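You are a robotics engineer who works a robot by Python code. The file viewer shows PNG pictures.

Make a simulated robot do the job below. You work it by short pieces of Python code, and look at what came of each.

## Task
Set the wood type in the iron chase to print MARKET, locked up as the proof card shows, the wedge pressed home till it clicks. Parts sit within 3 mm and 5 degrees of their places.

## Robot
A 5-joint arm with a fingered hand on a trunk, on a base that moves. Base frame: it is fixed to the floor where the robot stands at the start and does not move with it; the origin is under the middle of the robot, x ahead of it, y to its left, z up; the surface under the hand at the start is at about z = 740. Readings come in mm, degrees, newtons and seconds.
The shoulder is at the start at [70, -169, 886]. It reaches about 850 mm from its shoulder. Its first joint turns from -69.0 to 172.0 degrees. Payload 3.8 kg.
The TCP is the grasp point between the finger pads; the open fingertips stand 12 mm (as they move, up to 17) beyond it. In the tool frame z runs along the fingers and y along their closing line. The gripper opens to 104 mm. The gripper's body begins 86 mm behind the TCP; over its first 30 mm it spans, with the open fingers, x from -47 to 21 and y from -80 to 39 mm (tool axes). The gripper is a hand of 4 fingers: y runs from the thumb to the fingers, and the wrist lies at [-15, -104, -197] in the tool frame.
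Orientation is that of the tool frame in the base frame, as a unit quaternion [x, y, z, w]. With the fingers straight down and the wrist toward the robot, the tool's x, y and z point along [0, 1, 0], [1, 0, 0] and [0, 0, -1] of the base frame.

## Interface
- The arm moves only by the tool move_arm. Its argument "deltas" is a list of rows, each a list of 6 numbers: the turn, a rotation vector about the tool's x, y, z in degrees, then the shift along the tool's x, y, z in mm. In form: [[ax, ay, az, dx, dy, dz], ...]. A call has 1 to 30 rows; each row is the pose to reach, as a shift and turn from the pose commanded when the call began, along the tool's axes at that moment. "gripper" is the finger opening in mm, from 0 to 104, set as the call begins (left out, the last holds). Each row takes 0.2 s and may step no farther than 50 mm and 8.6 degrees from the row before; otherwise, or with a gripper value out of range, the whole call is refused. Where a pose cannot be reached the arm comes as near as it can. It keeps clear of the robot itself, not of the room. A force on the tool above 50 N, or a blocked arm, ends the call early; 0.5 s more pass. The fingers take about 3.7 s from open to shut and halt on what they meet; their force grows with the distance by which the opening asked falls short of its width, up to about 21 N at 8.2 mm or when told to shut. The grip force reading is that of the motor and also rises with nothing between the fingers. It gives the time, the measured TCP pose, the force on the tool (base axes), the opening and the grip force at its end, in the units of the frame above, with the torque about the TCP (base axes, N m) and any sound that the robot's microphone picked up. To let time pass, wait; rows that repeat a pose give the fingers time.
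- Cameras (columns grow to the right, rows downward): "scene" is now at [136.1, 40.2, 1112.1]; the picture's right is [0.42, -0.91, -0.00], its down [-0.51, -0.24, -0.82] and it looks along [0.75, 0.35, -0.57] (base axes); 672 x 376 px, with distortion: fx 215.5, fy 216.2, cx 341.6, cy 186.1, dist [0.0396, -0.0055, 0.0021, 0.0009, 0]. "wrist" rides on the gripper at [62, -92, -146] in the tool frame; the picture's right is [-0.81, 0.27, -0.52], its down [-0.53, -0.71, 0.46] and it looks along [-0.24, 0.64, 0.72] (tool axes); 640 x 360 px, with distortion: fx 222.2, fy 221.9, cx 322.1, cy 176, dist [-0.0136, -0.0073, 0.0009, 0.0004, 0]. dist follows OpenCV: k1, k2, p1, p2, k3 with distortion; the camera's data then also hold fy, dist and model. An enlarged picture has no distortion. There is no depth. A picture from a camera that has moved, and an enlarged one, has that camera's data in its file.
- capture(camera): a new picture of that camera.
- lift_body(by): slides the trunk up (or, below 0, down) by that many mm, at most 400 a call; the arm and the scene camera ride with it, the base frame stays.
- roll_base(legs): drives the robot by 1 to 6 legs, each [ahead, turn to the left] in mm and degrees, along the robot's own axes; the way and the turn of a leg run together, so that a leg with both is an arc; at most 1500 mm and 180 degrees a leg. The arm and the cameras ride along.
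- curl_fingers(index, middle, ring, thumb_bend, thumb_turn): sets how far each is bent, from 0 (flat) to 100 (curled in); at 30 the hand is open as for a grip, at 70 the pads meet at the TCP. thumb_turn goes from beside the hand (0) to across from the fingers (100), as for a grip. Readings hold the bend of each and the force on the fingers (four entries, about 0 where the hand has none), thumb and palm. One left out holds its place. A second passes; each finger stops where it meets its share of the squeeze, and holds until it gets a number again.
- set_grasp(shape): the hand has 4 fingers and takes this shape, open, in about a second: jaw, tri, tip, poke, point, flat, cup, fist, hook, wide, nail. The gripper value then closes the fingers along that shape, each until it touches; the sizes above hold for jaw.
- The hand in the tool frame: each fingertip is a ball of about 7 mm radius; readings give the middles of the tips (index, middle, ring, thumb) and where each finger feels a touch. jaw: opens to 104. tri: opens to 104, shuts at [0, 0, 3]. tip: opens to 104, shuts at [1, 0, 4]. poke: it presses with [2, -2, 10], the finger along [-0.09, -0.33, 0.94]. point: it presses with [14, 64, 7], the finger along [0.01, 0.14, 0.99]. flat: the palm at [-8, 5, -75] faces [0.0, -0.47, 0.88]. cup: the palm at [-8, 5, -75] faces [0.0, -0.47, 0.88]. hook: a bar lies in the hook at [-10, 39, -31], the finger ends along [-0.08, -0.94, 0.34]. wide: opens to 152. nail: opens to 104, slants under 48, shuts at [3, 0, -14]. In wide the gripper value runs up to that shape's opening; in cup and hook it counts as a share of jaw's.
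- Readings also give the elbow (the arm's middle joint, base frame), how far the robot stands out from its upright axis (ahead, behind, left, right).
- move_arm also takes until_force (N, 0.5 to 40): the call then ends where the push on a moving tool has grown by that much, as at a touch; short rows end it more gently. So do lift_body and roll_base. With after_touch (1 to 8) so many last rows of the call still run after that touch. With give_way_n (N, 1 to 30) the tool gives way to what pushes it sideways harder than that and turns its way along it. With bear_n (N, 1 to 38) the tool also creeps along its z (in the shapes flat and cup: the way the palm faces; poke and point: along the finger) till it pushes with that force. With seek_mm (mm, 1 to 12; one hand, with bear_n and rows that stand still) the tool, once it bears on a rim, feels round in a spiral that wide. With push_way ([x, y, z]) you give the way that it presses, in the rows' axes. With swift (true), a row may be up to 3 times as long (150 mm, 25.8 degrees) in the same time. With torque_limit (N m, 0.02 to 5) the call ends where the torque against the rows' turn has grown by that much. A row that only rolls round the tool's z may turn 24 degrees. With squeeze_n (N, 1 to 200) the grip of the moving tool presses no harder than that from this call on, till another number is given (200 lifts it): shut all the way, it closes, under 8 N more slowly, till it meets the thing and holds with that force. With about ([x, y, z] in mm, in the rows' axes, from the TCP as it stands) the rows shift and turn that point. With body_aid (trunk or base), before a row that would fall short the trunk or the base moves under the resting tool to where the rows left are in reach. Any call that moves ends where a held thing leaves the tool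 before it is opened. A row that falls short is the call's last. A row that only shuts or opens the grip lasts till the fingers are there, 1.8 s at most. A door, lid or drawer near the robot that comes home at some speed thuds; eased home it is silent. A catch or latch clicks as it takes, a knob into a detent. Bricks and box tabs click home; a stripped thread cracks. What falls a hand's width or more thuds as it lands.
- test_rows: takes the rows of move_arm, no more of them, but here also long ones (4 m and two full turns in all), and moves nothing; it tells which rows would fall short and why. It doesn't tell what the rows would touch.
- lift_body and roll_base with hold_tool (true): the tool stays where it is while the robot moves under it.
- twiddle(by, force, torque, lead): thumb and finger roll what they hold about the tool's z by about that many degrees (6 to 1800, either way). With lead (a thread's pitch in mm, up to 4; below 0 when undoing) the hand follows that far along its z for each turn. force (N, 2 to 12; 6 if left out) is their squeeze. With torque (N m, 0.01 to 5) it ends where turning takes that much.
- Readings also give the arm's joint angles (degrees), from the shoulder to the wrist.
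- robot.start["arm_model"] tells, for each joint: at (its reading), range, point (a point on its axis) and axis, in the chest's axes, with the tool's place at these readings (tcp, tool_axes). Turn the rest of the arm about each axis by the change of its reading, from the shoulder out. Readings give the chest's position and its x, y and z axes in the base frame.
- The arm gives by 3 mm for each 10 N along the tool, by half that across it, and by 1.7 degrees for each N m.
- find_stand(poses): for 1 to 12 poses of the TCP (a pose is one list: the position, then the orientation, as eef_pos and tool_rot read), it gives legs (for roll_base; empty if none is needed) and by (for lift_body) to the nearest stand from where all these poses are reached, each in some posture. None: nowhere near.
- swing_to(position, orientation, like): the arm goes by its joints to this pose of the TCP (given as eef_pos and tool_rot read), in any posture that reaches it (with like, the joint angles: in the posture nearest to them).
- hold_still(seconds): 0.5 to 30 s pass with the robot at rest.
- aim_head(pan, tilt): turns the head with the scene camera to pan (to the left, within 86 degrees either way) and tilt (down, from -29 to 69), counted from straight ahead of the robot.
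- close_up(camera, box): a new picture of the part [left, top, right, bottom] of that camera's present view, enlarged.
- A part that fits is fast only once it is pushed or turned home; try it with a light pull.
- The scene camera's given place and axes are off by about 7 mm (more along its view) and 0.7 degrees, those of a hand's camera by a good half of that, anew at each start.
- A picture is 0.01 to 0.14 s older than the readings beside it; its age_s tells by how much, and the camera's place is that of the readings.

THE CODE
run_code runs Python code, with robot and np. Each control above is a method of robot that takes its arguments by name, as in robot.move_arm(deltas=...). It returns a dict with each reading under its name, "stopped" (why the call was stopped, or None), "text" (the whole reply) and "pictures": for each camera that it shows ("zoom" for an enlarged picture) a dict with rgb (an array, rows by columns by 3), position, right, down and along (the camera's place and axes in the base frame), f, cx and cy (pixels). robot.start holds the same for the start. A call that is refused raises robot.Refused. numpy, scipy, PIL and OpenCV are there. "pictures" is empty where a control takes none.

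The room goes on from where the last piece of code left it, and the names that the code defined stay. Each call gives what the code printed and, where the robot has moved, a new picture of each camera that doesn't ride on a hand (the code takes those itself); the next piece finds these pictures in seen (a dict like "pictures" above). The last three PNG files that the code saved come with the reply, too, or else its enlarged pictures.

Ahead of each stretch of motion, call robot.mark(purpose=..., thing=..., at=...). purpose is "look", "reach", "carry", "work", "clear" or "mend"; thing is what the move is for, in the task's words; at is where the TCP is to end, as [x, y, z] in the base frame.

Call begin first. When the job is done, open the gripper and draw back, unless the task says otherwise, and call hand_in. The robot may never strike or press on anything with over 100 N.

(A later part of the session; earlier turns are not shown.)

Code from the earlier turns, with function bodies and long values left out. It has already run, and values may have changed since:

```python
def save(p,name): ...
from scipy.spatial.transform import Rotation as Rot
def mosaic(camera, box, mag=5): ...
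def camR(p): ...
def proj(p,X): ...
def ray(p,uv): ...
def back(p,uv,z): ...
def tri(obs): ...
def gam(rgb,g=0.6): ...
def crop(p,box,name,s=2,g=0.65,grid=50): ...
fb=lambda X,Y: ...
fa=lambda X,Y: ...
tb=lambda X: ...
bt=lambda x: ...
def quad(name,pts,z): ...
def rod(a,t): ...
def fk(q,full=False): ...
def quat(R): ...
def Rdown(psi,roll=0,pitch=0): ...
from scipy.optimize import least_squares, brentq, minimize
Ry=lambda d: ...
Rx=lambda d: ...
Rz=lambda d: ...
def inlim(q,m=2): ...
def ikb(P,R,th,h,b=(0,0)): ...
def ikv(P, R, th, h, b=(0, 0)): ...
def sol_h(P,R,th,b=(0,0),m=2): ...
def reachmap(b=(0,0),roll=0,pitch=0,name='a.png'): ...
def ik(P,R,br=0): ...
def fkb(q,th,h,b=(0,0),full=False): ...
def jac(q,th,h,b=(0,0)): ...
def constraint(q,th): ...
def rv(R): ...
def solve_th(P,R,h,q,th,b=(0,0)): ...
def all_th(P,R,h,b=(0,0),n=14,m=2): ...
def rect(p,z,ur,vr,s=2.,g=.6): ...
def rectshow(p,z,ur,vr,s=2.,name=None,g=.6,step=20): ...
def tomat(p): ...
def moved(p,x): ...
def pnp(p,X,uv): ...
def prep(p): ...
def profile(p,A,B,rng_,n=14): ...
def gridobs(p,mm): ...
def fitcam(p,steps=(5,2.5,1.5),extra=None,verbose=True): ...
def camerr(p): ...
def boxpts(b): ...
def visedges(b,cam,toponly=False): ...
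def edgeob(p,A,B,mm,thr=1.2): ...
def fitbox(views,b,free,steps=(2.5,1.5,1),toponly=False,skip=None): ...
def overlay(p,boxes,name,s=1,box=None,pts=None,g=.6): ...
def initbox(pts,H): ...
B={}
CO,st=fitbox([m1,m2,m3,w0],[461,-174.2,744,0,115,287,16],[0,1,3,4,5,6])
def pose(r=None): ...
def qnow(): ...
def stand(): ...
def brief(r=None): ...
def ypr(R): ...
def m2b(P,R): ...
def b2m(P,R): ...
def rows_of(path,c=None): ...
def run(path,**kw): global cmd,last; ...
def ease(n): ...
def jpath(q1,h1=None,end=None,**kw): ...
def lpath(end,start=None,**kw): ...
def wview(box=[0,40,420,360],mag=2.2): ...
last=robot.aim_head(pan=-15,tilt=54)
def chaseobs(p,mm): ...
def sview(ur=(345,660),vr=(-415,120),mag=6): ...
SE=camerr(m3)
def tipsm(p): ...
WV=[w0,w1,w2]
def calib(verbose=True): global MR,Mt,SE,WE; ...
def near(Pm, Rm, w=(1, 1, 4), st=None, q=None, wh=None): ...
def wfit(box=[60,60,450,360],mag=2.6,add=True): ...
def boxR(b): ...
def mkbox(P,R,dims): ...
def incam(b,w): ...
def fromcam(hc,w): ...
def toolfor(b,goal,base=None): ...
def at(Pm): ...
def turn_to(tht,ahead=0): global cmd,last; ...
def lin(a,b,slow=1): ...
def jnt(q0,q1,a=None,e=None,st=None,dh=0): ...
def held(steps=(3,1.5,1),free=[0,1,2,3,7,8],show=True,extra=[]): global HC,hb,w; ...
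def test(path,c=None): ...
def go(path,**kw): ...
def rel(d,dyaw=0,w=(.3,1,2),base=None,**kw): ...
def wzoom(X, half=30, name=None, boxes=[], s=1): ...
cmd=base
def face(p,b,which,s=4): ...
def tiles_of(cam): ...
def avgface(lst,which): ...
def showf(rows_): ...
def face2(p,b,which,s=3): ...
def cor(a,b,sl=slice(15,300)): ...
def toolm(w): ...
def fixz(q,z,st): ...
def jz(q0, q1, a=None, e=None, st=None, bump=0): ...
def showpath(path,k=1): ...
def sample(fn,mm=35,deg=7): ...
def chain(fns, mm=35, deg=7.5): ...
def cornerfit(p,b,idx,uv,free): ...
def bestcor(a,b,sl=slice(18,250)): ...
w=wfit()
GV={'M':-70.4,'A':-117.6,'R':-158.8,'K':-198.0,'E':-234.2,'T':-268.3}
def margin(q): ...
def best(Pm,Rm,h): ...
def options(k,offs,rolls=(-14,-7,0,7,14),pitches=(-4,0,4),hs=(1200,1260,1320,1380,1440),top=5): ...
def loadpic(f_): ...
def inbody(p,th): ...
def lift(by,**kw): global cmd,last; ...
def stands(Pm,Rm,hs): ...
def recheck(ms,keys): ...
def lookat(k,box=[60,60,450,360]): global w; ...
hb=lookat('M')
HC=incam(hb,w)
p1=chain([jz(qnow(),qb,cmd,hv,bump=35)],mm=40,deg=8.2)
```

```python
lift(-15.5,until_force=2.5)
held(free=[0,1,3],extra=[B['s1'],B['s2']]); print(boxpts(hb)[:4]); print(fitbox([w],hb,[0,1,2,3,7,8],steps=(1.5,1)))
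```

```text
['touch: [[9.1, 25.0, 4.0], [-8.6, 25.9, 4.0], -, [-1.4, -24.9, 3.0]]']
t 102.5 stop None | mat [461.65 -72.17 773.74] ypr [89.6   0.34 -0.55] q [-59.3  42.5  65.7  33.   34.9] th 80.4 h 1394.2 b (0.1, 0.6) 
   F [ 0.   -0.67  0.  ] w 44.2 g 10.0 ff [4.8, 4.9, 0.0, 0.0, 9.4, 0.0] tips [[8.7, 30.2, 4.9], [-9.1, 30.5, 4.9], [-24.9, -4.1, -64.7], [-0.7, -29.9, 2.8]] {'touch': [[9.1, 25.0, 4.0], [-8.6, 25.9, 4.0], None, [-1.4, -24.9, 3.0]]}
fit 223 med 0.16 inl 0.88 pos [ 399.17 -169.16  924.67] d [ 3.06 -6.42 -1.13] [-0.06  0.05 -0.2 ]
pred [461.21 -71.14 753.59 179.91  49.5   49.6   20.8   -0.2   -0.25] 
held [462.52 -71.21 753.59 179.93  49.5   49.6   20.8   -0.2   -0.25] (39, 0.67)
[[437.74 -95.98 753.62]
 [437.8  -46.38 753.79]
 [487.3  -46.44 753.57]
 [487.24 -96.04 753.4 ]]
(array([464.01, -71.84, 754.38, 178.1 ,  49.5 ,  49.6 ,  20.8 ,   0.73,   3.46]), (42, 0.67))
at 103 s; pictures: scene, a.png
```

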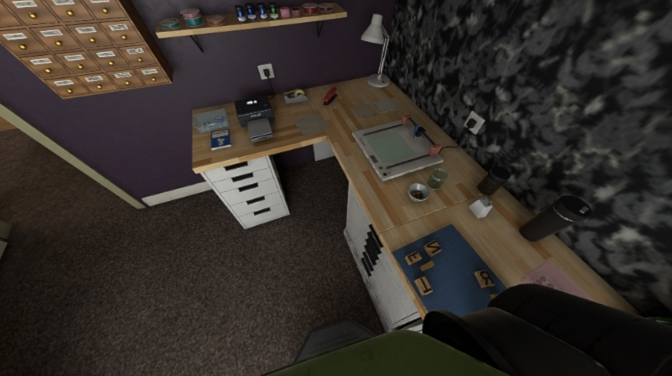

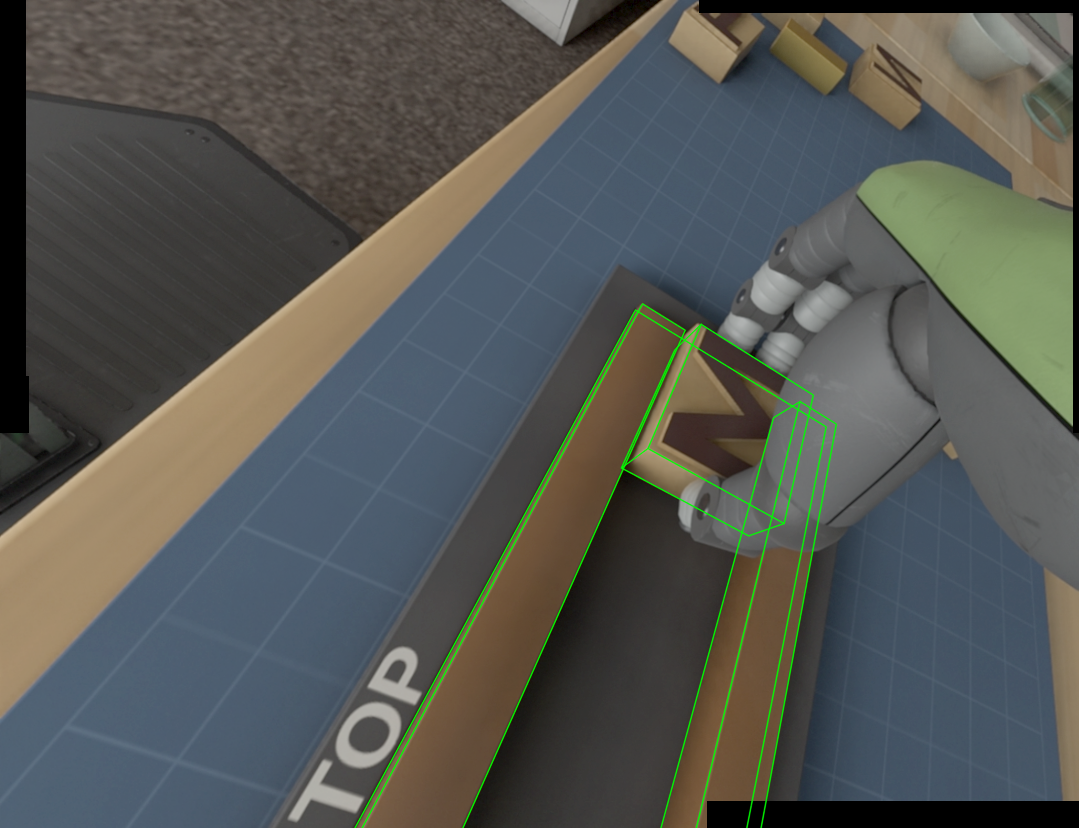

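```python
def hits(b,X,c):
    R=boxR(b); o=R.T@(X-b[:3]); d=R.T@(c-X); lo=np.array([-b[4]/2,-b[5]/2,0])-.3; hi=np.array([b[4]/2,b[5]/2,b[6]])+.3
    with np.errstate(divide='ignore',invalid='ignore'): t0=(lo-o)/d; t1=(hi-o)/d
    a=np.minimum(t0,t1).max(); e=np.maximum(t0,t1).min(); return e>max(a,0) and a<1
WALLS=[np.array([461.2,-37.6,744,0,114,13.6,16]),np.array([461.2,-310.8,744,0,114,13.6,16]),np.array([410.7,-174.2,744,0,13.6,286,16]),np.array([511.8,-174.2,744,0,13.6,286,16])]
def skipper(k):
    obs=[b for n,b in B.items() if n!=k]+WALLS
    def sk(p,X):
        if any(hits(b,X,p['position']) for b in obs if np.abs(b[:2]-X[:2]).min()<90): return True
        if p.get('camera')=='wrist':   # hidden by the hand: no wood colour near by
            u,v=proj(p,X).astype(int); c=p['rgb'][max(v-7,0):v+8,max(u-7,0):u+8].astype(float)
            if c.size==0 or (c[...,0]>1.45*c[...,2]+3).mean()<.12: return True
        return False
    return sk
def fitk(k,views,b,free=[0,1,3],steps=(2.5,1.5,1)): return fitbox(views,b,free,steps,skip=skipper(k))
def held(k,free=[0,1,3],show=True):
    global w,hb,HC
    w=wfit(); hb,st=fitk(k,[w],fromcam(HC,w),free); print('pred',fromcam(HC,w),'\nheld',hb,st); HC=incam(hb,w); P=boxpts(hb)[:4]
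    print('   u %.1f..%.1f  v %.1f..%.1f  z %.1f..%.1f'%(P[:,0].min(),P[:,0].max(),P[:,1].max(),P[:,1].min(),P[:,2].min(),P[:,2].max()),'tool',toolm(w)[0])
    if show: overlay(w,[hb]+[b for n,b in B.items() if n!=k],'a.png',1)
def placed(k):
    global w
    w=wfit(); B[k],st=fitk(k,[w],np.r_[hb[:2],748,180,hb[4:7]]); print('placed',k,B[k],st,'free fit',fitk(k,[w],np.r_[B[k],0,0],[0,1,2,3,7,8],(1.5,1)))
    wzoom(B[k][:3]+[0,10,15],55,'a.png',[b for n,b in B.items()],s=2)
go([rel([0,1.2,-1],0,w=(1,1,3))],until_force=3)
robot.mark(purpose='clear',thing='letter M',at=at([461,-70,810]))
go([cmd],gripper=62)
placed('M')
```

```text
off [ 0.66 -1.11  0.41] [-0.09  0.08  0.07] ['touch: [[9.7, 24.4, 4.6], [-8.8, 25.1, 4.1], -, [-1.4, -24.7, 3.0]]']
t 103.1 stop None | mat [461.97 -71.99 771.64] ypr [89.6   0.01 -0.47] q [-59.1  42.3  65.8  32.6  34.8] th 80.4 h 1394.3 b (0.0, 0.6) 
   F [0.67 0.22 0.1 ] w 44.2 g 10.1 ff [4.7, 4.7, 0.0, 0.1, 9.4, 0.0] tips [[8.7, 30.2, 4.9], [-9.1, 30.5, 4.9], [-24.9, -4.1, -64.7], [-0.7, -29.9, 2.8]] {'touch': [[9.7, 24.4, 4.6], [-8.8, 25.1, 4.1], None, [-1.4, -24.7, 3.0]]}
off [ 0.66 -1.11  0.51] [-0.09  0.08  0.07] ['mean force: [0.09, 0.01, -0.28]']
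t 104.6 stop None | mat [461.97 -71.99 771.74] ypr [89.6   0.01 -0.47] q [-59.1  42.3  65.8  32.6  34.8] th 80.4 h 1394.3 b (-0.1, 0.5) 
   F [-0.76  0.27  0.  ] w 61.8 g 0.0 ff [0.0, 0.0, 0.1, 0.1, 0.0, 0.0] tips [[9.4, 37.7, 4.4], [-8.9, 38.0, 5.0], [-25.2, -6.9, -55.3], [0.3, -39.2, 3.2]] {'mean force': [0.09, 0.01, -0.28]}
fit 220 med 0.16 inl 0.87 pos [ 398.07 -167.89  923.63] d [ 2.95 -6.09 -1.07] [-0.01  0.03 -0.22]
placed M [460.59 -69.91 748.   181.01  49.5   49.6   20.8 ] (25, 0.96) free fit (array([460.7 , -70.14, 748.07, 180.97,  49.5 ,  49.6 ,  20.8 ,   0.93,   0.28]), (28, 1.0))
at 105 s; pictures: scene, a.png
```

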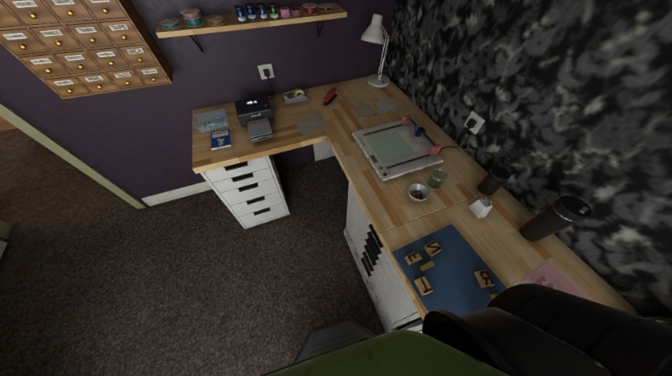

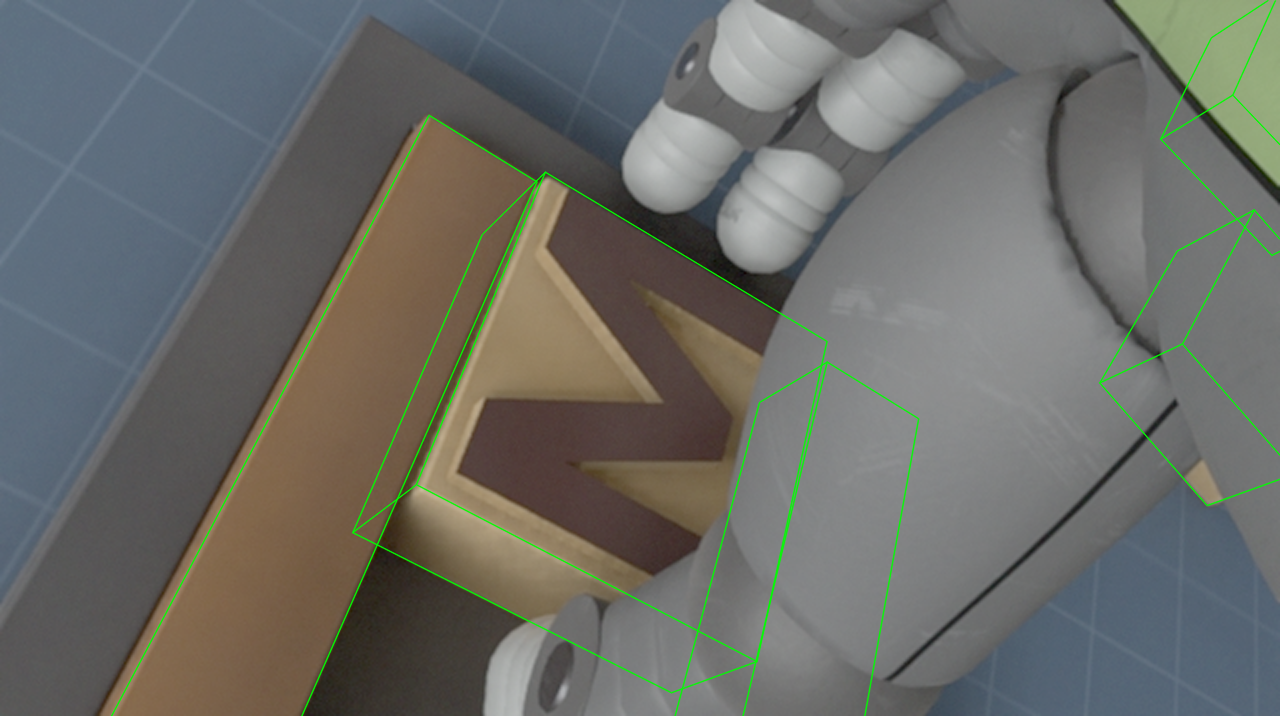

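```python
for ro in (-5,0,5):
    for pi_ in (0,2):
        print('roll',ro,'pitch',pi_); stands([*B['A'][:2],763.5],Rdown(B['A'][3]+179,ro,pi_),(1270,1290,1310)); print('  place'); stands([461.3,-117,778],Rdown(-1,ro,pi_),(1300,1340))
for nm,uv in (('card BL',(478,232)),('card BR',(606,226)),('plate',(452,182))): print(nm,tb(back(moved(loadpic('091_scene'),SE),np.array(uv),742)))
```

```text
roll -5 pitch 0
  place
roll -5 pitch 2
  place
roll 0 pitch 0
1270 th -1.5 [  49.   16.   22. -108.  162.] [-0.16  0.05  0.07] [ 0.89 -0.38  0.27]
  place
roll 0 pitch 2
1270 th -3.3 [  47.   15.   28. -109.  162.] [ 0.12 -0.03 -0.05] [-0.74  0.54 -0.39]
1290 th -1.5 [  51.   16.   14. -100.  162.] [-0.2   0.07  0.12] [ 1.    0.   -0.02]
  place
1300 th 36.1 [-33.  39. 118. -61.  65.] [ 0.07 -0.03  0.04] [ 0.92  0.3  -0.23]
1300 th 22.2 [-18.  20. 114. -66.  35.] [ 0.04 -0.08  0.03] [ 0.56  0.68 -0.47]
roll 5 pitch 0
1270 th 1.3 [  42.   18.   34. -113.  166.] [-0.11  0.02  0.04] [ 0.66 -0.61  0.43]
1290 th 2.4 [  44.   19.   25. -106.  166.] [-0.15  0.03  0.07] [ 0.82 -0.47  0.33]
1310 th 6.3 [ 52.  22.   4. -93. 166.] [-0.17  0.07  0.14] [ 0.76  0.5  -0.41]
  place
1300 th 33.9 [-34.  38. 117. -54.  66.] [ 0.07 -0.01  0.03] [ 0.95  0.25 -0.2 ]
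1300 th 0.2 [ -5.  -4. 105. -63.   1.] [ 0.   -0.09 -0.01] [ 0.02  0.83 -0.56]
1340 th 29.3 [-26.  27. 108. -50.  51.] [ 0.06 -0.04  0.03] [ 0.81  0.47 -0.35]
1340 th -1.9 [ -4.  -6.  96. -55.  -2.] [-0.   -0.08 -0.01] [-0.03  0.83 -0.56]
roll 5 pitch 2
1270 th 0.0 [  41.   17.   38. -114.  166.] [-0.1   0.    0.03] [ 0.59 -0.66  0.46]
1290 th 0.8 [  42.   17.   31. -108.  166.] [-0.12  0.02  0.05] [ 0.69 -0.59  0.41]
1310 th 2.4 [ 46.  18.  19. -99. 166.] [-0.18  0.05  0.11] [ 0.94 -0.29  0.18]
  place
1300 th 39.1 [-41.  46. 117. -53.  80.] [0.08 0.02 0.02] [ 1.    0.03 -0.06]
1300 th 0.0 [ -4.  -5. 105. -65.   1.] [ 0.   -0.09 -0.01] [ 0.02  0.83 -0.55]
1340 th 36.4 [-33.  36. 109. -49.  66.] [ 0.07 -0.02  0.03] [ 0.94  0.27 -0.21]
1340 th -1.6 [ -3.  -6.  96. -57.  -1.] [-0.   -0.09 -0.01] [-0.02  0.83 -0.56]
card BL [ 394.57 -545.77  742.  ]
card BR [ 372.75 -994.74  742.  ]
plate [ 616.   -550.27  742.  ]
at 105 s; pictures: none, as the robot has not moved
```

```python
Rp=Rdown(B['A'][3]+179,4.5,.5); Pp=np.array([*B['A'][:2],763.5]); b=stand()[2]
s=solve_th(*m2b(Pp,Rp),1286,np.array([44,19,25,-106,166.]),28,b); print(s[:5],s[5]-26.5)
up,qa,e=near(b2m(*cmd)[0]+[0,0,22],b2m(*cmd)[1],w=(1,1,3)); print(qa,e)
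p1=chain([lin(cmd,up,3),jz(qa,s[:5],up,bump=25)],mm=42,deg=8.3); showpath(p1); print(len(p1),test(p1))
```

```text
[  44.1    17.97   27.41 -107.69  165.8 ] 1.4197192557832068
[-63.33  46.77  69.51  33.1   40.87] [ 1.21  4.47 -0.32  0.  ]
[[ 461.3  -70.9  776.    89.7    0.9   -0.1]
 [ 461.3  -70.9  784.6   89.9    2.6    0.3]
 [ 461.3  -70.9  793.2   90.     4.4    0.8]
 [ 486.3  -49.1  801.1   82.9    7.2    4.3]
 [ 500.3  -27.8  808.3   75.4    9.2    7.8]
 [ 506.4   -6.3  814.7   67.5   10.2   11.2]
 [ 505.9   15.6  820.8   59.4   10.3   14.1]
 [ 499.8   37.1  826.7   51.3    9.7   16.1]
 [ 490.1   57.   831.8   43.2    8.6   16.5]
 [ 480.3   74.8  836.5   35.5    7.8   15.3]
 [ 472.7   91.1  841.3   28.     7.4   13.2]
 [ 468.3  106.4  845.6   20.6    7.4   10.6]
 [ 468.2  121.6  849.3   13.3    7.5    8. ]
 [ 473.5  136.3  852.7    5.9    7.3    5.5]
 [ 483.1  150.   855.8   -1.5    6.9    3.2]
 [ 495.7  162.3  858.4   -9.     6.5    1.1]
 [ 510.1  174.   860.6  -16.7    6.2   -0.7]
 [ 524.2  186.2  862.6  -24.5    6.    -2.1]
 [ 536.6  200.4  864.3  -32.5    5.8   -2.8]
 [ 546.1  217.5  865.9  -40.6    5.5   -2.9]
 [ 552.2  237.6  867.3  -48.7    4.9   -2.4]
 [ 554.7  260.3  868.6  -56.7    4.1   -1.5]
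 [ 552.6  285.2  869.7  -64.8    3.3   -0.3]
 [ 544.8  311.1  870.6  -72.8    2.5    0.8]
 [ 530.1  337.   871.3  -80.8    2.1    1.5]
 [ 507.9  361.6  871.7  -88.9    2.3    1.7]
 [ 478.1  382.8  871.8  -96.8    3.5    1.1]
 [ 460.3  391.3  871.8 -100.7    4.5    0.5]]
28 would fall short: row 27, 28 (row 27: the arm can't take that pose from this posture; short by 37.0 mm and 349.0 degrees; another posture of the arm reaches the last pose; with body_aid the robot looks for a place from which the rows are in reach)
at 105 s; pictures: scene
```

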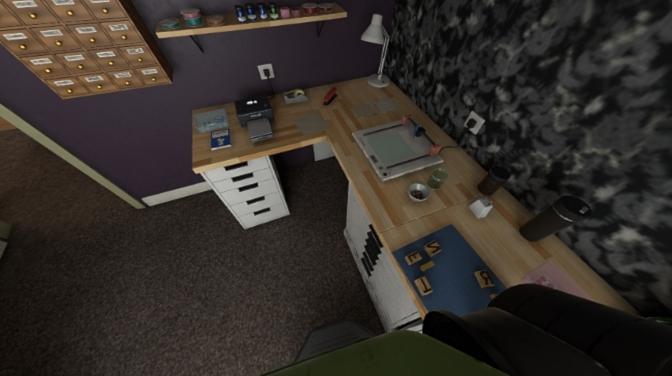

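```python
def rows_of(path,c=None):
    P0,R0_=c or cmd; out=[]; prev=np.zeros(3)
    for P,R in path:
        a=rv(R0_.T@R); n=np.linalg.norm(a)
        if n>90 and np.linalg.norm(a*(1-360/n)-prev)<np.linalg.norm(a-prev): a=a*(1-360/n)
        prev=a; out.append([round(float(x),4) for x in np.r_[a,R0_.T@(P-P0)]])
    return out
robot.mark(purpose='reach',thing='letter A',at=at(Pp))
go(p1,gripper=60)
turn_to(1.4)
ms=sview(vr=(-415,320)); 
def recheck(ms,keys):
    for k in keys:
        b2,st=fitk(k,[ms],B[k]); print(k,b2[[0,1,3]],(b2-B[k])[[0,1,3]],st)
recheck(ms,['M','R','E','T','s1','s2','A','K']); overlay(ms,list(B.values()),'b.png',1.2)
lift(1310-stand()[1])
lookat('A');
```

```text
off [ 0.05 -1.69  1.74] [-0.19 -0.06 -0.1 ] []
t 110.7 stop None | mat [460.36 389.62 873.54] ypr [-100.55    4.44    0.3 ] q [  43.8   18.    28.2 -108.3  165.7] th 80.4 h 1394.7 b (-0.3, 0.7) 
   F [0.  0.  0.1] w 60.4 g 0.1 ff [0.0, 0.0, 0.1, 0.0, 0.0, 0.0] tips [[8.2, 37.2, 4.3], [-9.1, 38.1, 3.6], [-25.2, -6.9, -55.3], [0.1, -38.0, 3.2]] {}
[]
t 114.7 stop None | mat [ 465.   -389.46  872.44] ypr [178.31   4.46   0.26] q [  44.6   18.1   26.5 -107.5  165.9] th -0.3 h 1394.7 b (-0.2, 0.6) 
   F [-0.09 -0.18 -0.7 ] w 60.4 g 0.0 ff [0.0, 0.1, 0.1, 0.0, 0.0, 0.1] tips [[8.2, 37.2, 4.3], [-9.1, 38.1, 3.6], [-25.2, -6.9, -55.3], [0.1, -38.0, 3.2]] {}
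fit 633 med 0.15 inl 0.97 pos [ 131.99  -16.23 1577.74] d [  6.3    4.43 -13.86] [-0.79 -0.55 -0.34]
M [460.45 -70.28 181.32] [-0.14 -0.37  0.31] (31, 0.58)
R [596.93  95.23  71.87] [ 0.02  0.04 -0.54] (45, 0.76)
E [ 583.41   19.18 -111.85] [-0.01  0.15  0.17] (42, 0.67)
T [384.24 163.13 -95.49] [ 0.03  0.08 -0.06] (45, 0.87)
s1 [ 496.17 -174.67    0.02] [ 0.27 -0.17  0.14] (76, 0.7)
s2 [ 425.57 -173.95    0.66] [-1.13  0.35  0.66] (57, 0.33)
A [ 476.04 -374.42    1.3 ] [-0.18  0.08 -0.04] (48, 0.83)
K [ 387.01 -359.5    -0.98] [-0.12  0.22 -0.01] (45, 0.84)
[]
t 116.2 stop None | mat [ 465.44 -388.79  788.64] ypr [178.3    4.43   0.52] q [  44.6   18.1   26.4 -107.4  165.9] th -0.2 h 1310.9 b (0.3, 0.8) 
   F [-0.76  0.04 -0.3 ] w 60.4 g 0.1 ff [0.1, 0.0, 0.0, 0.0, 0.1, 0.1] tips [[8.2, 37.2, 4.3], [-9.1, 38.1, 3.6], [-25.2, -6.9, -55.3], [0.1, -38.0, 3.2]] {}
fit 33 med 0.19 inl 0.9 pos [ 557.5  -441.44  947.11] d [ 5.54 -1.2   0.81] [-0.2  -0.55 -0.47]
A moved [ 0.15  0.14 -0.3 ] (45, 0.91)
tool [ 464.19 -387.62  786.53] [178.19   4.     0.47] block in tool [-15.12 -11.59  20.82]
at 116 s; pictures: scene, b.png, a.png
```

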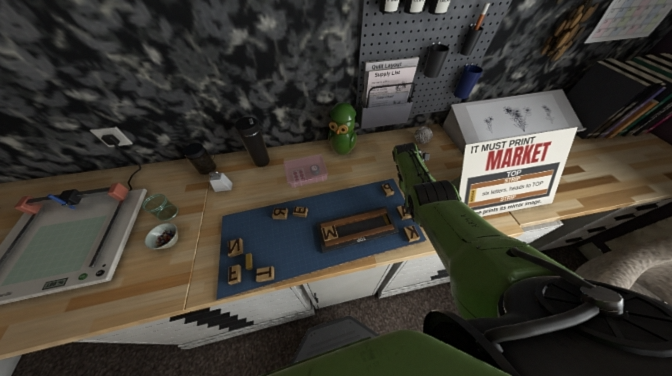

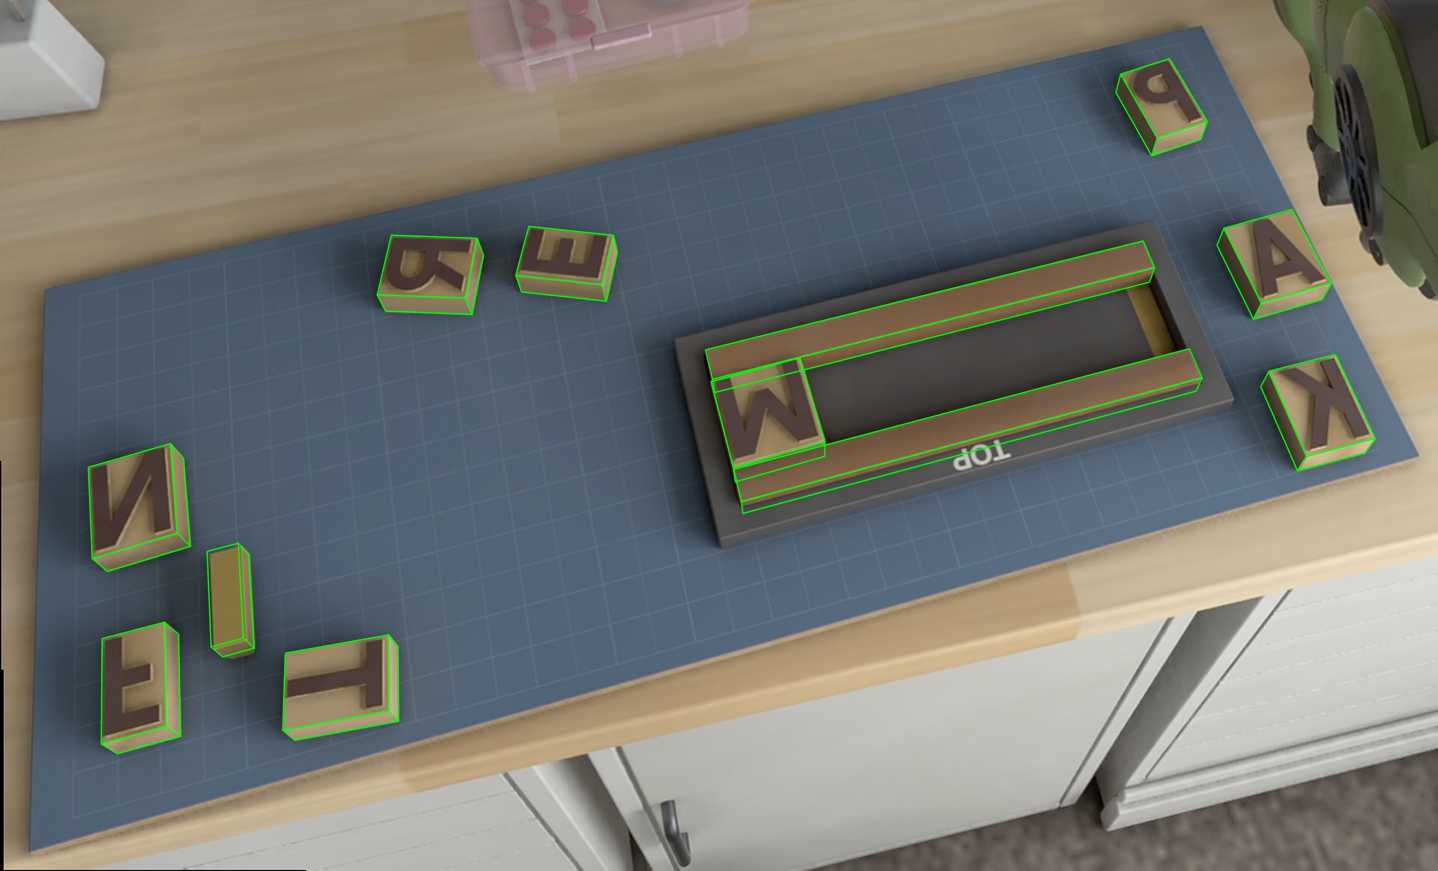

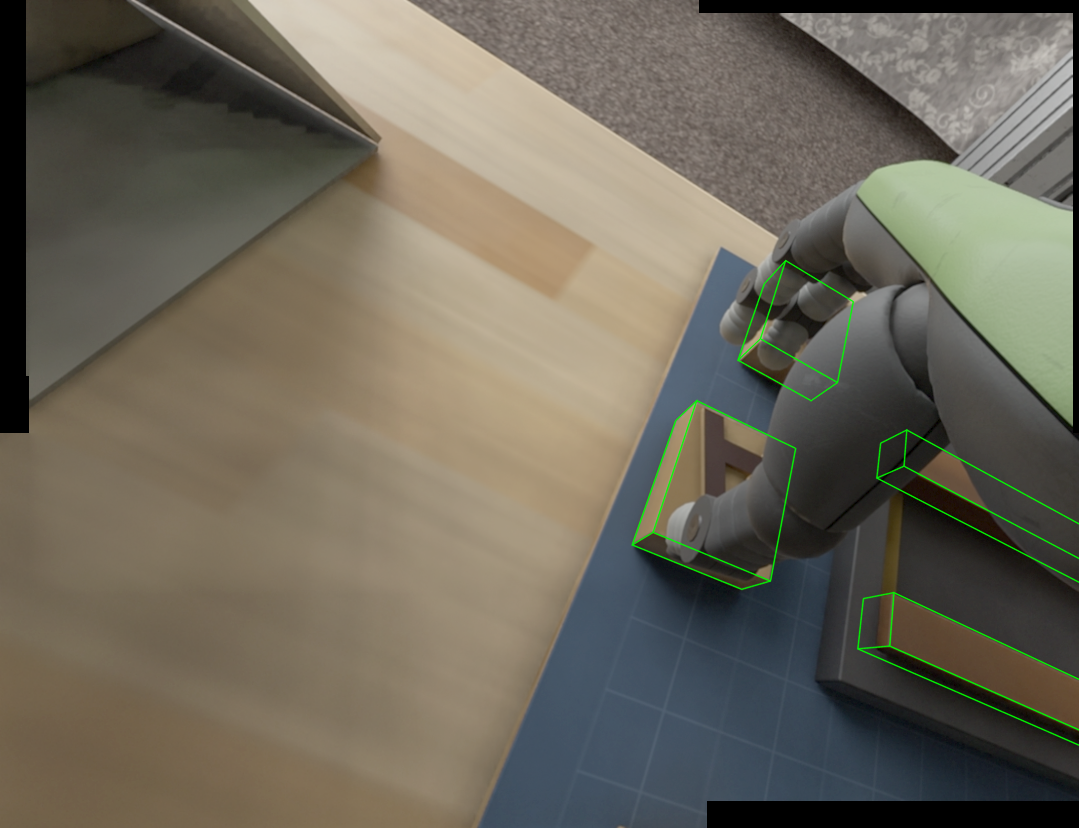

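```python
def lookat(k,box=[60,60,450,360]):
    global w
    w=wfit(box); b2,st=fitk(k,[w],B[k]); print(k,'moved',(b2-B[k])[[0,1,3]],st); P,R=toolm(w); print('tool',P,ypr(R),'block-tool',b2[:2]-P[:2],'in tool',R.T@(b2[:3]+[0,0,b2[6]]-P))
    overlay(w,[x for x in B.values()],'a.png',1); lookat.ok=st[1]>.6 and st[0]>20 and np.abs(b2-B[k]).max()<1.5; return b2
turn_to(1.45)
b2=lookat('A')
```

```text
[]
t 117.2 stop None | mat [ 475.   -375.46  787.94] ypr [179.96   4.34   0.39] q [  44.6   18.1   26.4 -107.3  165.9] th 1.4 h 1310.5 b (-0.1, -0.2) 
   F [-0.85  0.76  1.  ] w 60.4 g 0.1 ff [0.0, 0.1, 0.1, 0.0, 0.0, 0.0] tips [[8.2, 37.2, 4.3], [-9.1, 38.1, 3.6], [-25.2, -6.9, -55.3], [0.1, -38.0, 3.2]] {}
fit 42 med 0.16 inl 0.92 pos [ 569.2  -425.16  947.57] d [ 5.85 -1.04  2.37] [-0.32 -0.58 -0.4 ]
A moved [-0.69 -0.34  0.18] (36, 0.78)
tool [ 474.83 -374.86  788.68] [179.89   4.83   0.82] block-tool [0.69 0.01] in tool [-2.02 -0.35 23.8 ]
at 117 s; pictures: scene, a.png
```

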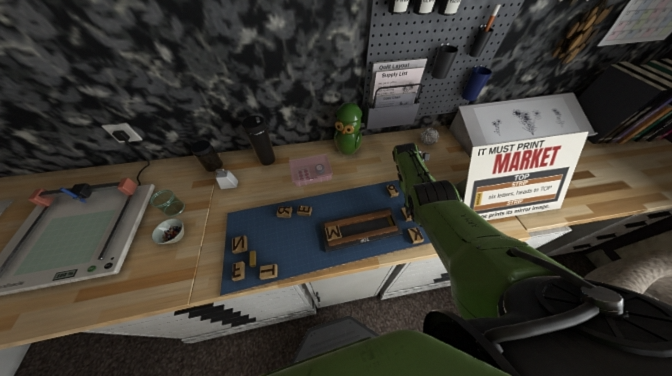

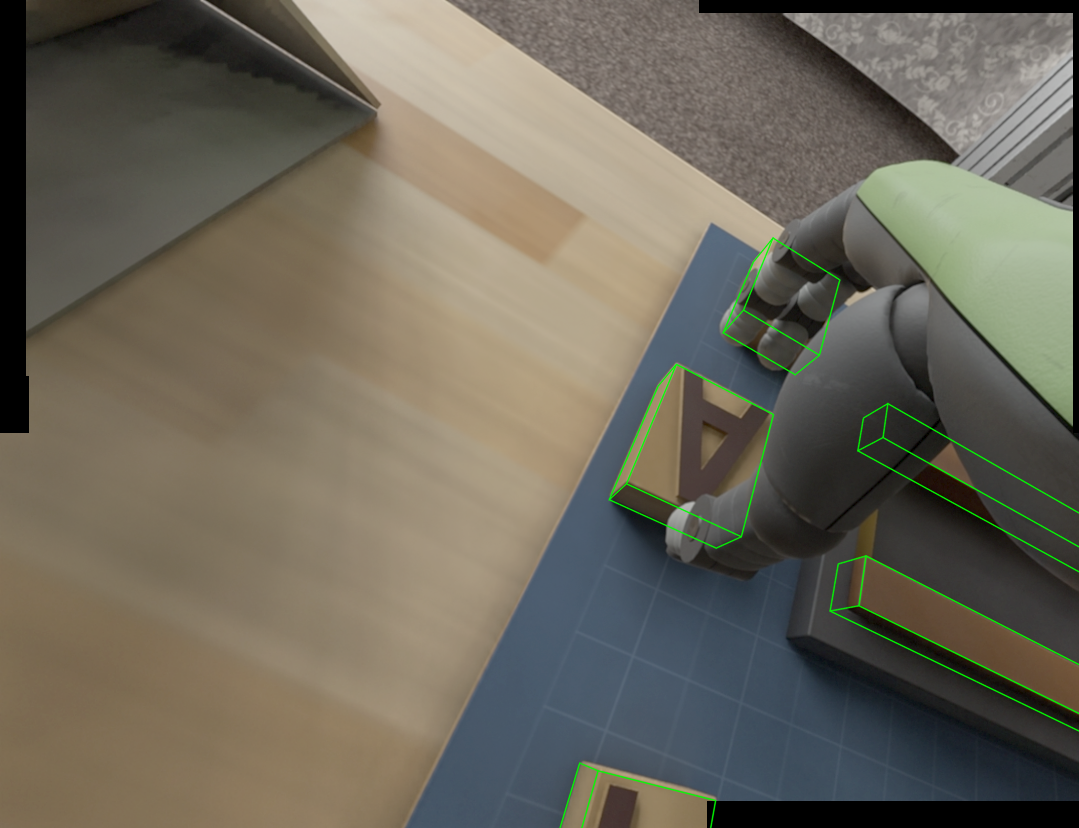

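```python
lift(-24.3,until_force=4)
if not last['stopped']: go([cmd],gripper=0,squeeze_n=10)
hb=lookat('A'); HC=incam(hb,w)
Pm,Rm=toolfor(hb,[461.3,GV['A'],758,180]); print(Pm,ypr(Rm))
print(near(Pm,Rm,st=(stand()[0],1316,stand()[2]),q=np.array([-5,-4,105,-63,1.]),w=(1,1,3))[1:])
```

```text
[]
t 119.2 stop None | mat [ 476.61 -376.71  764.04] ypr [179.96   4.59   0.42] q [  44.6   18.1   26.3 -107.3  165.9] th 1.4 h 1286.5 b (0.3, 1.6) 
   F [ 0.54  0.85 -0.3 ] w 60.4 g 0.1 ff [0.0, 0.0, 0.0, 0.0, 0.1, 0.1] tips [[8.2, 37.2, 4.3], [-9.1, 38.1, 3.6], [-25.2, -6.9, -55.3], [0.1, -38.0, 3.2]] {}
off [ 1.79 -1.12  0.4 ] [ 0.03  0.26 -0.1 ] ['mean force: [-0.06, -0.28, 0.14]', 'touch: [[8.7, 22.9, 3.6], [-9.3, 22.7, 4.1], -, [0.5, -27.1, 3.0]]']
t 120.7 stop None | mat [ 476.79 -376.58  764.04] ypr [-179.95    4.6     0.41] q [  44.7   18.1   26.3 -107.3  165.9] th 1.4 h 1286.6 b (0.3, 1.6) 
   F [-0.72 -0.31  0.2 ] w 44.3 g 9.4 ff [4.3, 5.3, 0.1, 0.1, 9.4, 0.0] tips [[8.3, 27.5, 3.6], [-7.8, 27.7, 3.8], [-24.7, -6.8, -59.5], [0.0, -31.9, 2.9]] {'mean force': [-0.06, -0.28, 0.14], 'touch': [[8.7, 22.9, 3.6], [-9.3, 22.7, 4.1], None, [0.5, -27.1, 3.0]]}
fit 35 med 0.18 inl 0.95 pos [ 568.15 -426.32  922.  ] d [ 3.51 -1.66  0.2 ] [-0.09 -0.92 -0.3 ]
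A moved [ 1.22 -0.19 -1.02] (30, 0.57)
tool [ 474.37 -375.24  762.52] [179.59   4.64   1.89] block-tool [3.07 0.55] in tool [-0.39 -3.14 -2.21]
[ 463.74 -116.84  777.64] [-0.36  4.34  0.39]
(array([ -5.47,  -3.04, 102.34, -60.18,   1.79]), array([-0.01, -0.25,  0.02,  0.  ]))
at 121 s; pictures: scene, a.png
```

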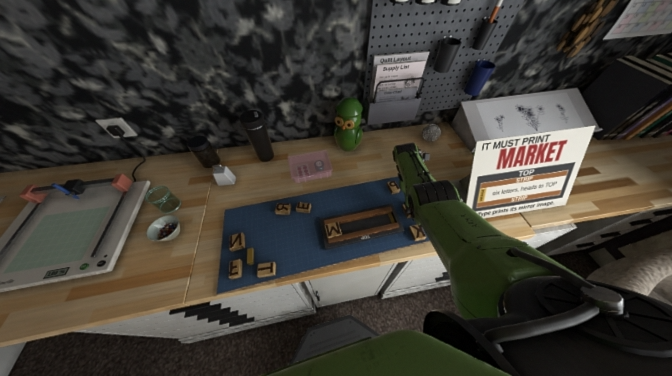

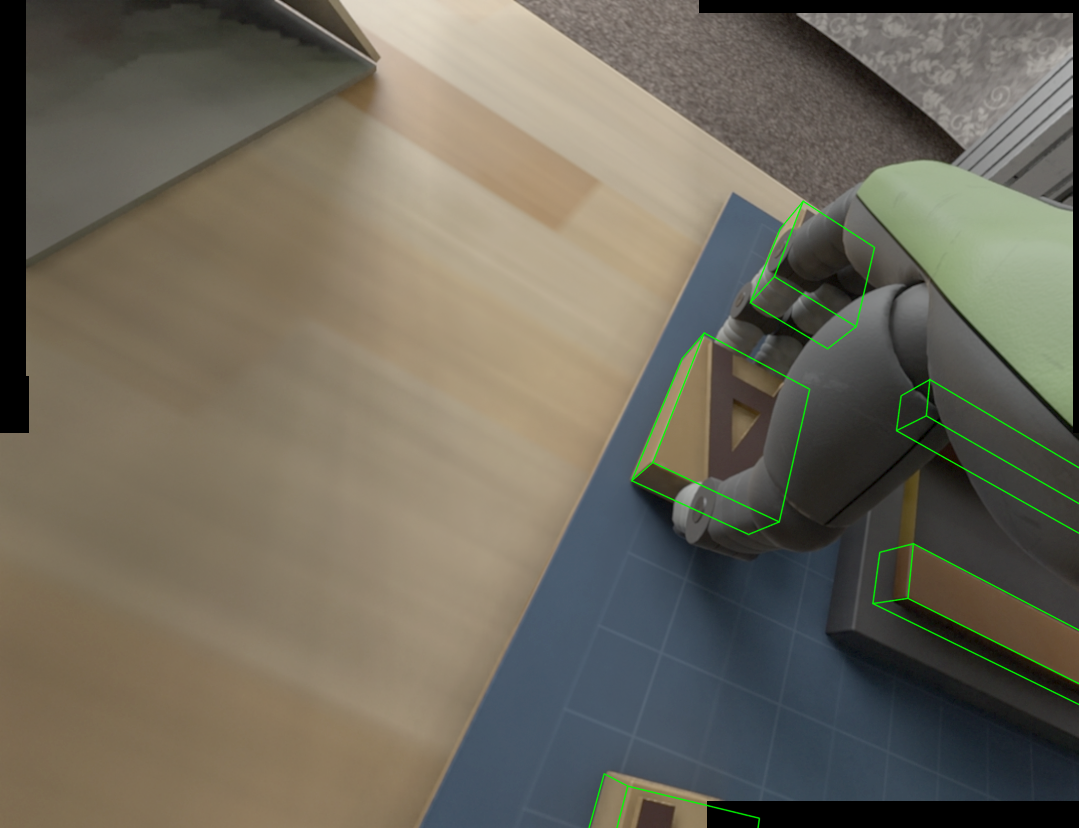

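```python
def fitcam(p,steps=(5,2.5,1.5),extra=None,verbose=True,prior=None):
    for mm in steps:
        ob=gridobs(p,mm)+(extra(p,mm) if extra else []); X=np.array([o[0] for o in ob]); uv=np.array([o[1] for o in ob]); N=np.array([o[2] for o in ob]); sc=np.maximum(np.array([o[3] for o in ob])/2,1)
        def f(x,c):
            q=moved(p,x); r=((proj(q,X)-uv)*N).sum(1)/sc; f.r=r; r=np.sign(r)*c*np.sqrt(np.log1p((r/c)**2))
            if prior is None: return np.r_[r,x[:3]*.02,x[3:]*.1]
            return np.r_[r,(q['position']-prior['position'])*.4,rv(camR(prior).T@camR(q))*2.5]
        s=least_squares(f,np.zeros(6),args=(2.,)); s=least_squares(f,s.x,args=(.4,)); f(s.x,.4); p=moved(p,s.x)
    if verbose: print('fit',len(ob),'med',np.median(np.abs(f.r)).round(2),'inl',(np.abs(f.r)<.7).mean().round(2),*(('d',p['position']-prior['position'],rv(camR(prior).T@camR(p))) if prior else ()))
    return p
def chaseobs(p,mm):
    o=[]; obs=list(B.values())
    for b in (CO,np.array([502,-48,740,0,300,720,4.])):
        P=boxpts(b)
        for i,j in visedges(b,p['position'],True):
            L=np.linalg.norm(P[j]-P[i]); ts=np.linspace(2/L,1-2/L,int(L/16)+1)
            for t0,t1 in zip(ts[:-1],ts[1:]):
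                A,Bq=P[i]+t0*(P[j]-P[i]),P[i]+t1*(P[j]-P[i])
                if (A-p['position'])@p['along']<30 or any(hits(x,(A+Bq)/2,p['position']) for x in obs): continue
                e=edgeob(p,A,Bq,mm)
                if e: o.append(((A+Bq)/2,*e))
    return o
def refit(q):
    q=dict(q); r=moved(q['raw'],WE); q['position'],R=b2m(r['position'],Rot.from_matrix(camR(r)).as_matrix()); q['right'],q['down'],q['along']=R.T; pr=dict(q)
    q=fitcam(q,steps=(4,2),prior=pr,verbose=False); return fitcam(q,steps=(1,),extra=chaseobs,prior=pr)
def wfit(box=[60,60,450,360],mag=2.6,add=True):
    W=mosaic('wrist',box,mag); W['pose']=pose(); W['tips']=last['fingertips']; q=refit(tomat(W))
    if add: WV.append({k:v for k,v in q.items() if k not in('rgb','G','G32')})
    return q
del WV[-3:]
w=refit(w); hb,st=fitk('A',[w],B['A']); print(hb,st,toolm(w)[0]); HC=incam(hb,w)
Pm,Rm=toolfor(hb,[461.3,GV['A'],758,180],base=m2b(*toolm(w))); print(Pm,ypr(Rm))
robot.mark(purpose='carry',thing='letter A',at=at(Pm))
lift(42)
hv0,qb,e=near(Pm+[0,-6,28],Rm,q=np.array([-5,-4,105,-63,1.]),w=(1,1,3)); hv,_,e=near(Pm+[0,-3,11],Rm,q=qb,w=(1,1,3)); print(qb,e)
p1=chain([jz(qnow(),qb,cmd,hv0,bump=45),lin(hv0,hv,4)],mm=42,deg=8.3); showpath(p1); print(len(p1),test(p1[:30]))
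```

```text
fit 71 med 0.22 inl 0.75 d [-0.35 -0.34  0.49] [ 0.3  -0.   -0.03]
[ 477.33 -375.03  744.      0.9    49.5    43.5    20.8 ] (30, 0.77) [ 475.69 -375.94  764.85]
[ 462.95 -116.72  778.85] [-0.8   4.55  0.17]
['touch: [[8.8, 23.1, 3.5], [-8.5, 22.8, 4.1], -, [0.0, -27.0, 3.1]]']
t 121.9 stop None | mat [ 476.17 -375.82  804.84] ypr [-179.95    4.6     0.41] q [  44.6   18.1   26.5 -107.4  165.9] th 1.4 h 1327.2 b (1.0, 0.5) 
   F [ 0.13 -0.18 -0.4 ] w 43.7 g 10.5 ff [4.3, 5.3, 0.0, 0.1, 9.7, 0.0] tips [[9.4, 27.5, 3.7], [-7.8, 27.7, 3.8], [-24.8, -4.5, -65.9], [0.0, -31.9, 2.9]] {'touch': [[8.8, 23.1, 3.5], [-8.5, 22.8, 4.1], None, [0.0, -27.0, 3.1]]}
[ -5.67  -2.57 106.12 -63.49   2.42] [-0.02 -0.32  0.02  0.  ]
[[ 482.3 -370.8  808.9 -176.3    2.2    1.3]
 [ 494.1 -361.1  814.7 -169.4   -1.3    3.2]
 [ 503.9 -350.1  820.3 -162.2   -4.2    5.5]
 [ 511.6 -338.   825.6 -154.7   -6.6    8.1]
 [ 517.3 -324.9  830.6 -147.    -8.4   10.9]
 [ 521.  -311.1  835.1 -139.2   -9.5   13.9]
 [ 522.8 -296.8  839.2 -131.2   -9.9   16.8]
 [ 523.  -282.3  842.7 -123.2   -9.8   19.7]
 [ 521.9 -267.8  845.7 -115.2   -9.    22.4]
 [ 519.6 -253.4  848.1 -107.3   -7.7   24.7]
 [ 516.6 -239.3  849.9  -99.5   -5.9   26.6]
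 [ 513.  -225.6  850.9  -91.8   -3.7   28. ]
 [ 509.1 -212.4  851.2  -84.1   -1.3   28.8]
 [ 505.  -199.8  850.8  -76.5    1.2   29. ]
 [ 500.9 -188.   849.6  -68.9    3.8   28.5]
 [ 496.8 -176.9  847.7  -61.3    6.2   27.3]
 [ 492.7 -166.6  844.9  -53.5    8.4   25.4]
 [ 488.8 -157.1  841.3  -45.7   10.1   22.8]
 [ 485.  -148.7  837.1  -37.8   11.2   19.6]
 [ 481.1 -141.2  832.1  -29.9   11.6   16. ]
 [ 477.1 -134.7  826.4  -22.1   11.2   12. ]
 [ 472.9 -129.4  820.3  -14.6    9.8    7.9]
 [ 468.3 -125.4  813.7   -7.5    7.4    3.9]
 [ 463.  -122.7  806.8   -0.8    4.     0.1]
 [ 463.  -121.5  800.    -0.8    4.1    0.1]
 [ 463.  -120.3  793.2   -0.8    4.2    0.2]
 [ 463.  -119.7  789.8   -0.8    4.2    0.2]]
27 every row is in reach
at 122 s; pictures: scene
```

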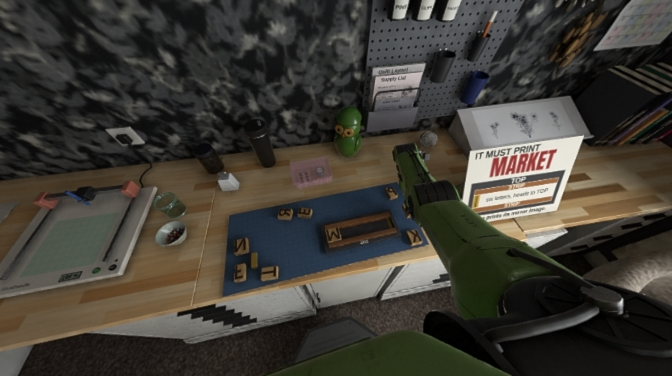

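```python
go(p1)
held('A'); print(fitk('A',[w],hb,[0,1,2,3,7,8],(1.5,1)))
print('M',fitk('M',[w],B['M']))
ms=sview(ur=(400,530),vr=(-250,60)); print(fitk('A',[w,ms],hb,[0,1,2,3,7,8],(1.5,1))); overlay(ms,[hb,B['M'],B['s1'],B['s2']],'b.png',2);
```

```text
off [ 1.64  0.59 -0.3 ] [-0.01 -0.13 -0.12] ['touch: [[9.5, 23.0, 3.1], [-9.5, 22.8, 3.0], -, [-0.3, -26.4, 3.1]]']
t 127.6 stop None | mat [ 464.59 -119.12  789.54] ypr [-0.7   4.1   0.14] q [ -5.3  -2.8 102.2 -60.    2.1] th 1.4 h 1327.2 b (0.6, 0.6) 
   F [ 0.72 -0.36 -0.2 ] w 43.0 g 10.0 ff [4.8, 4.6, 0.0, 0.1, 9.4, 0.0] tips [[9.4, 27.5, 3.7], [-9.6, 28.6, 4.7], [-24.8, -4.5, -65.9], [0.0, -31.9, 2.9]] {'touch': [[9.5, 23.0, 3.1], [-9.5, 22.8, 3.0], None, [-0.3, -26.4, 3.1]]}
fit 274 med 0.25 inl 0.83 d [-0.15  0.37  0.03] [-0.04  0.07  0.  ]
pred [ 462.49 -120.7   768.36 -179.83   49.5    43.5    20.8     0.48   -0.07] 
held [ 462.36 -120.41  768.36 -179.85   49.5    43.5    20.8     0.48   -0.07] (32, 0.75)
   u 437.6..487.2  v -98.6..-142.2  z 768.2..768.6 tool [ 464.17 -119.62  789.21]
(array([ 461.24, -119.76,  769.81, -180.09,   49.5 ,   43.5 ,   20.8 ,   -2.  ,   -0.99]), (35, 0.94))
M (array([460.6 , -69.91, 748.  , 180.92,  49.5 ,  49.6 ,  20.8 ]), (31, 0.77))
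fit 194 med 0.19 inl 0.93
(array([ 461.57, -119.86,  769.36, -180.05,   49.5 ,   43.5 ,   20.8 ,   -2.02,   -0.84]), (76, 0.74))
at 128 s; pictures: scene, a.png, b.png
```

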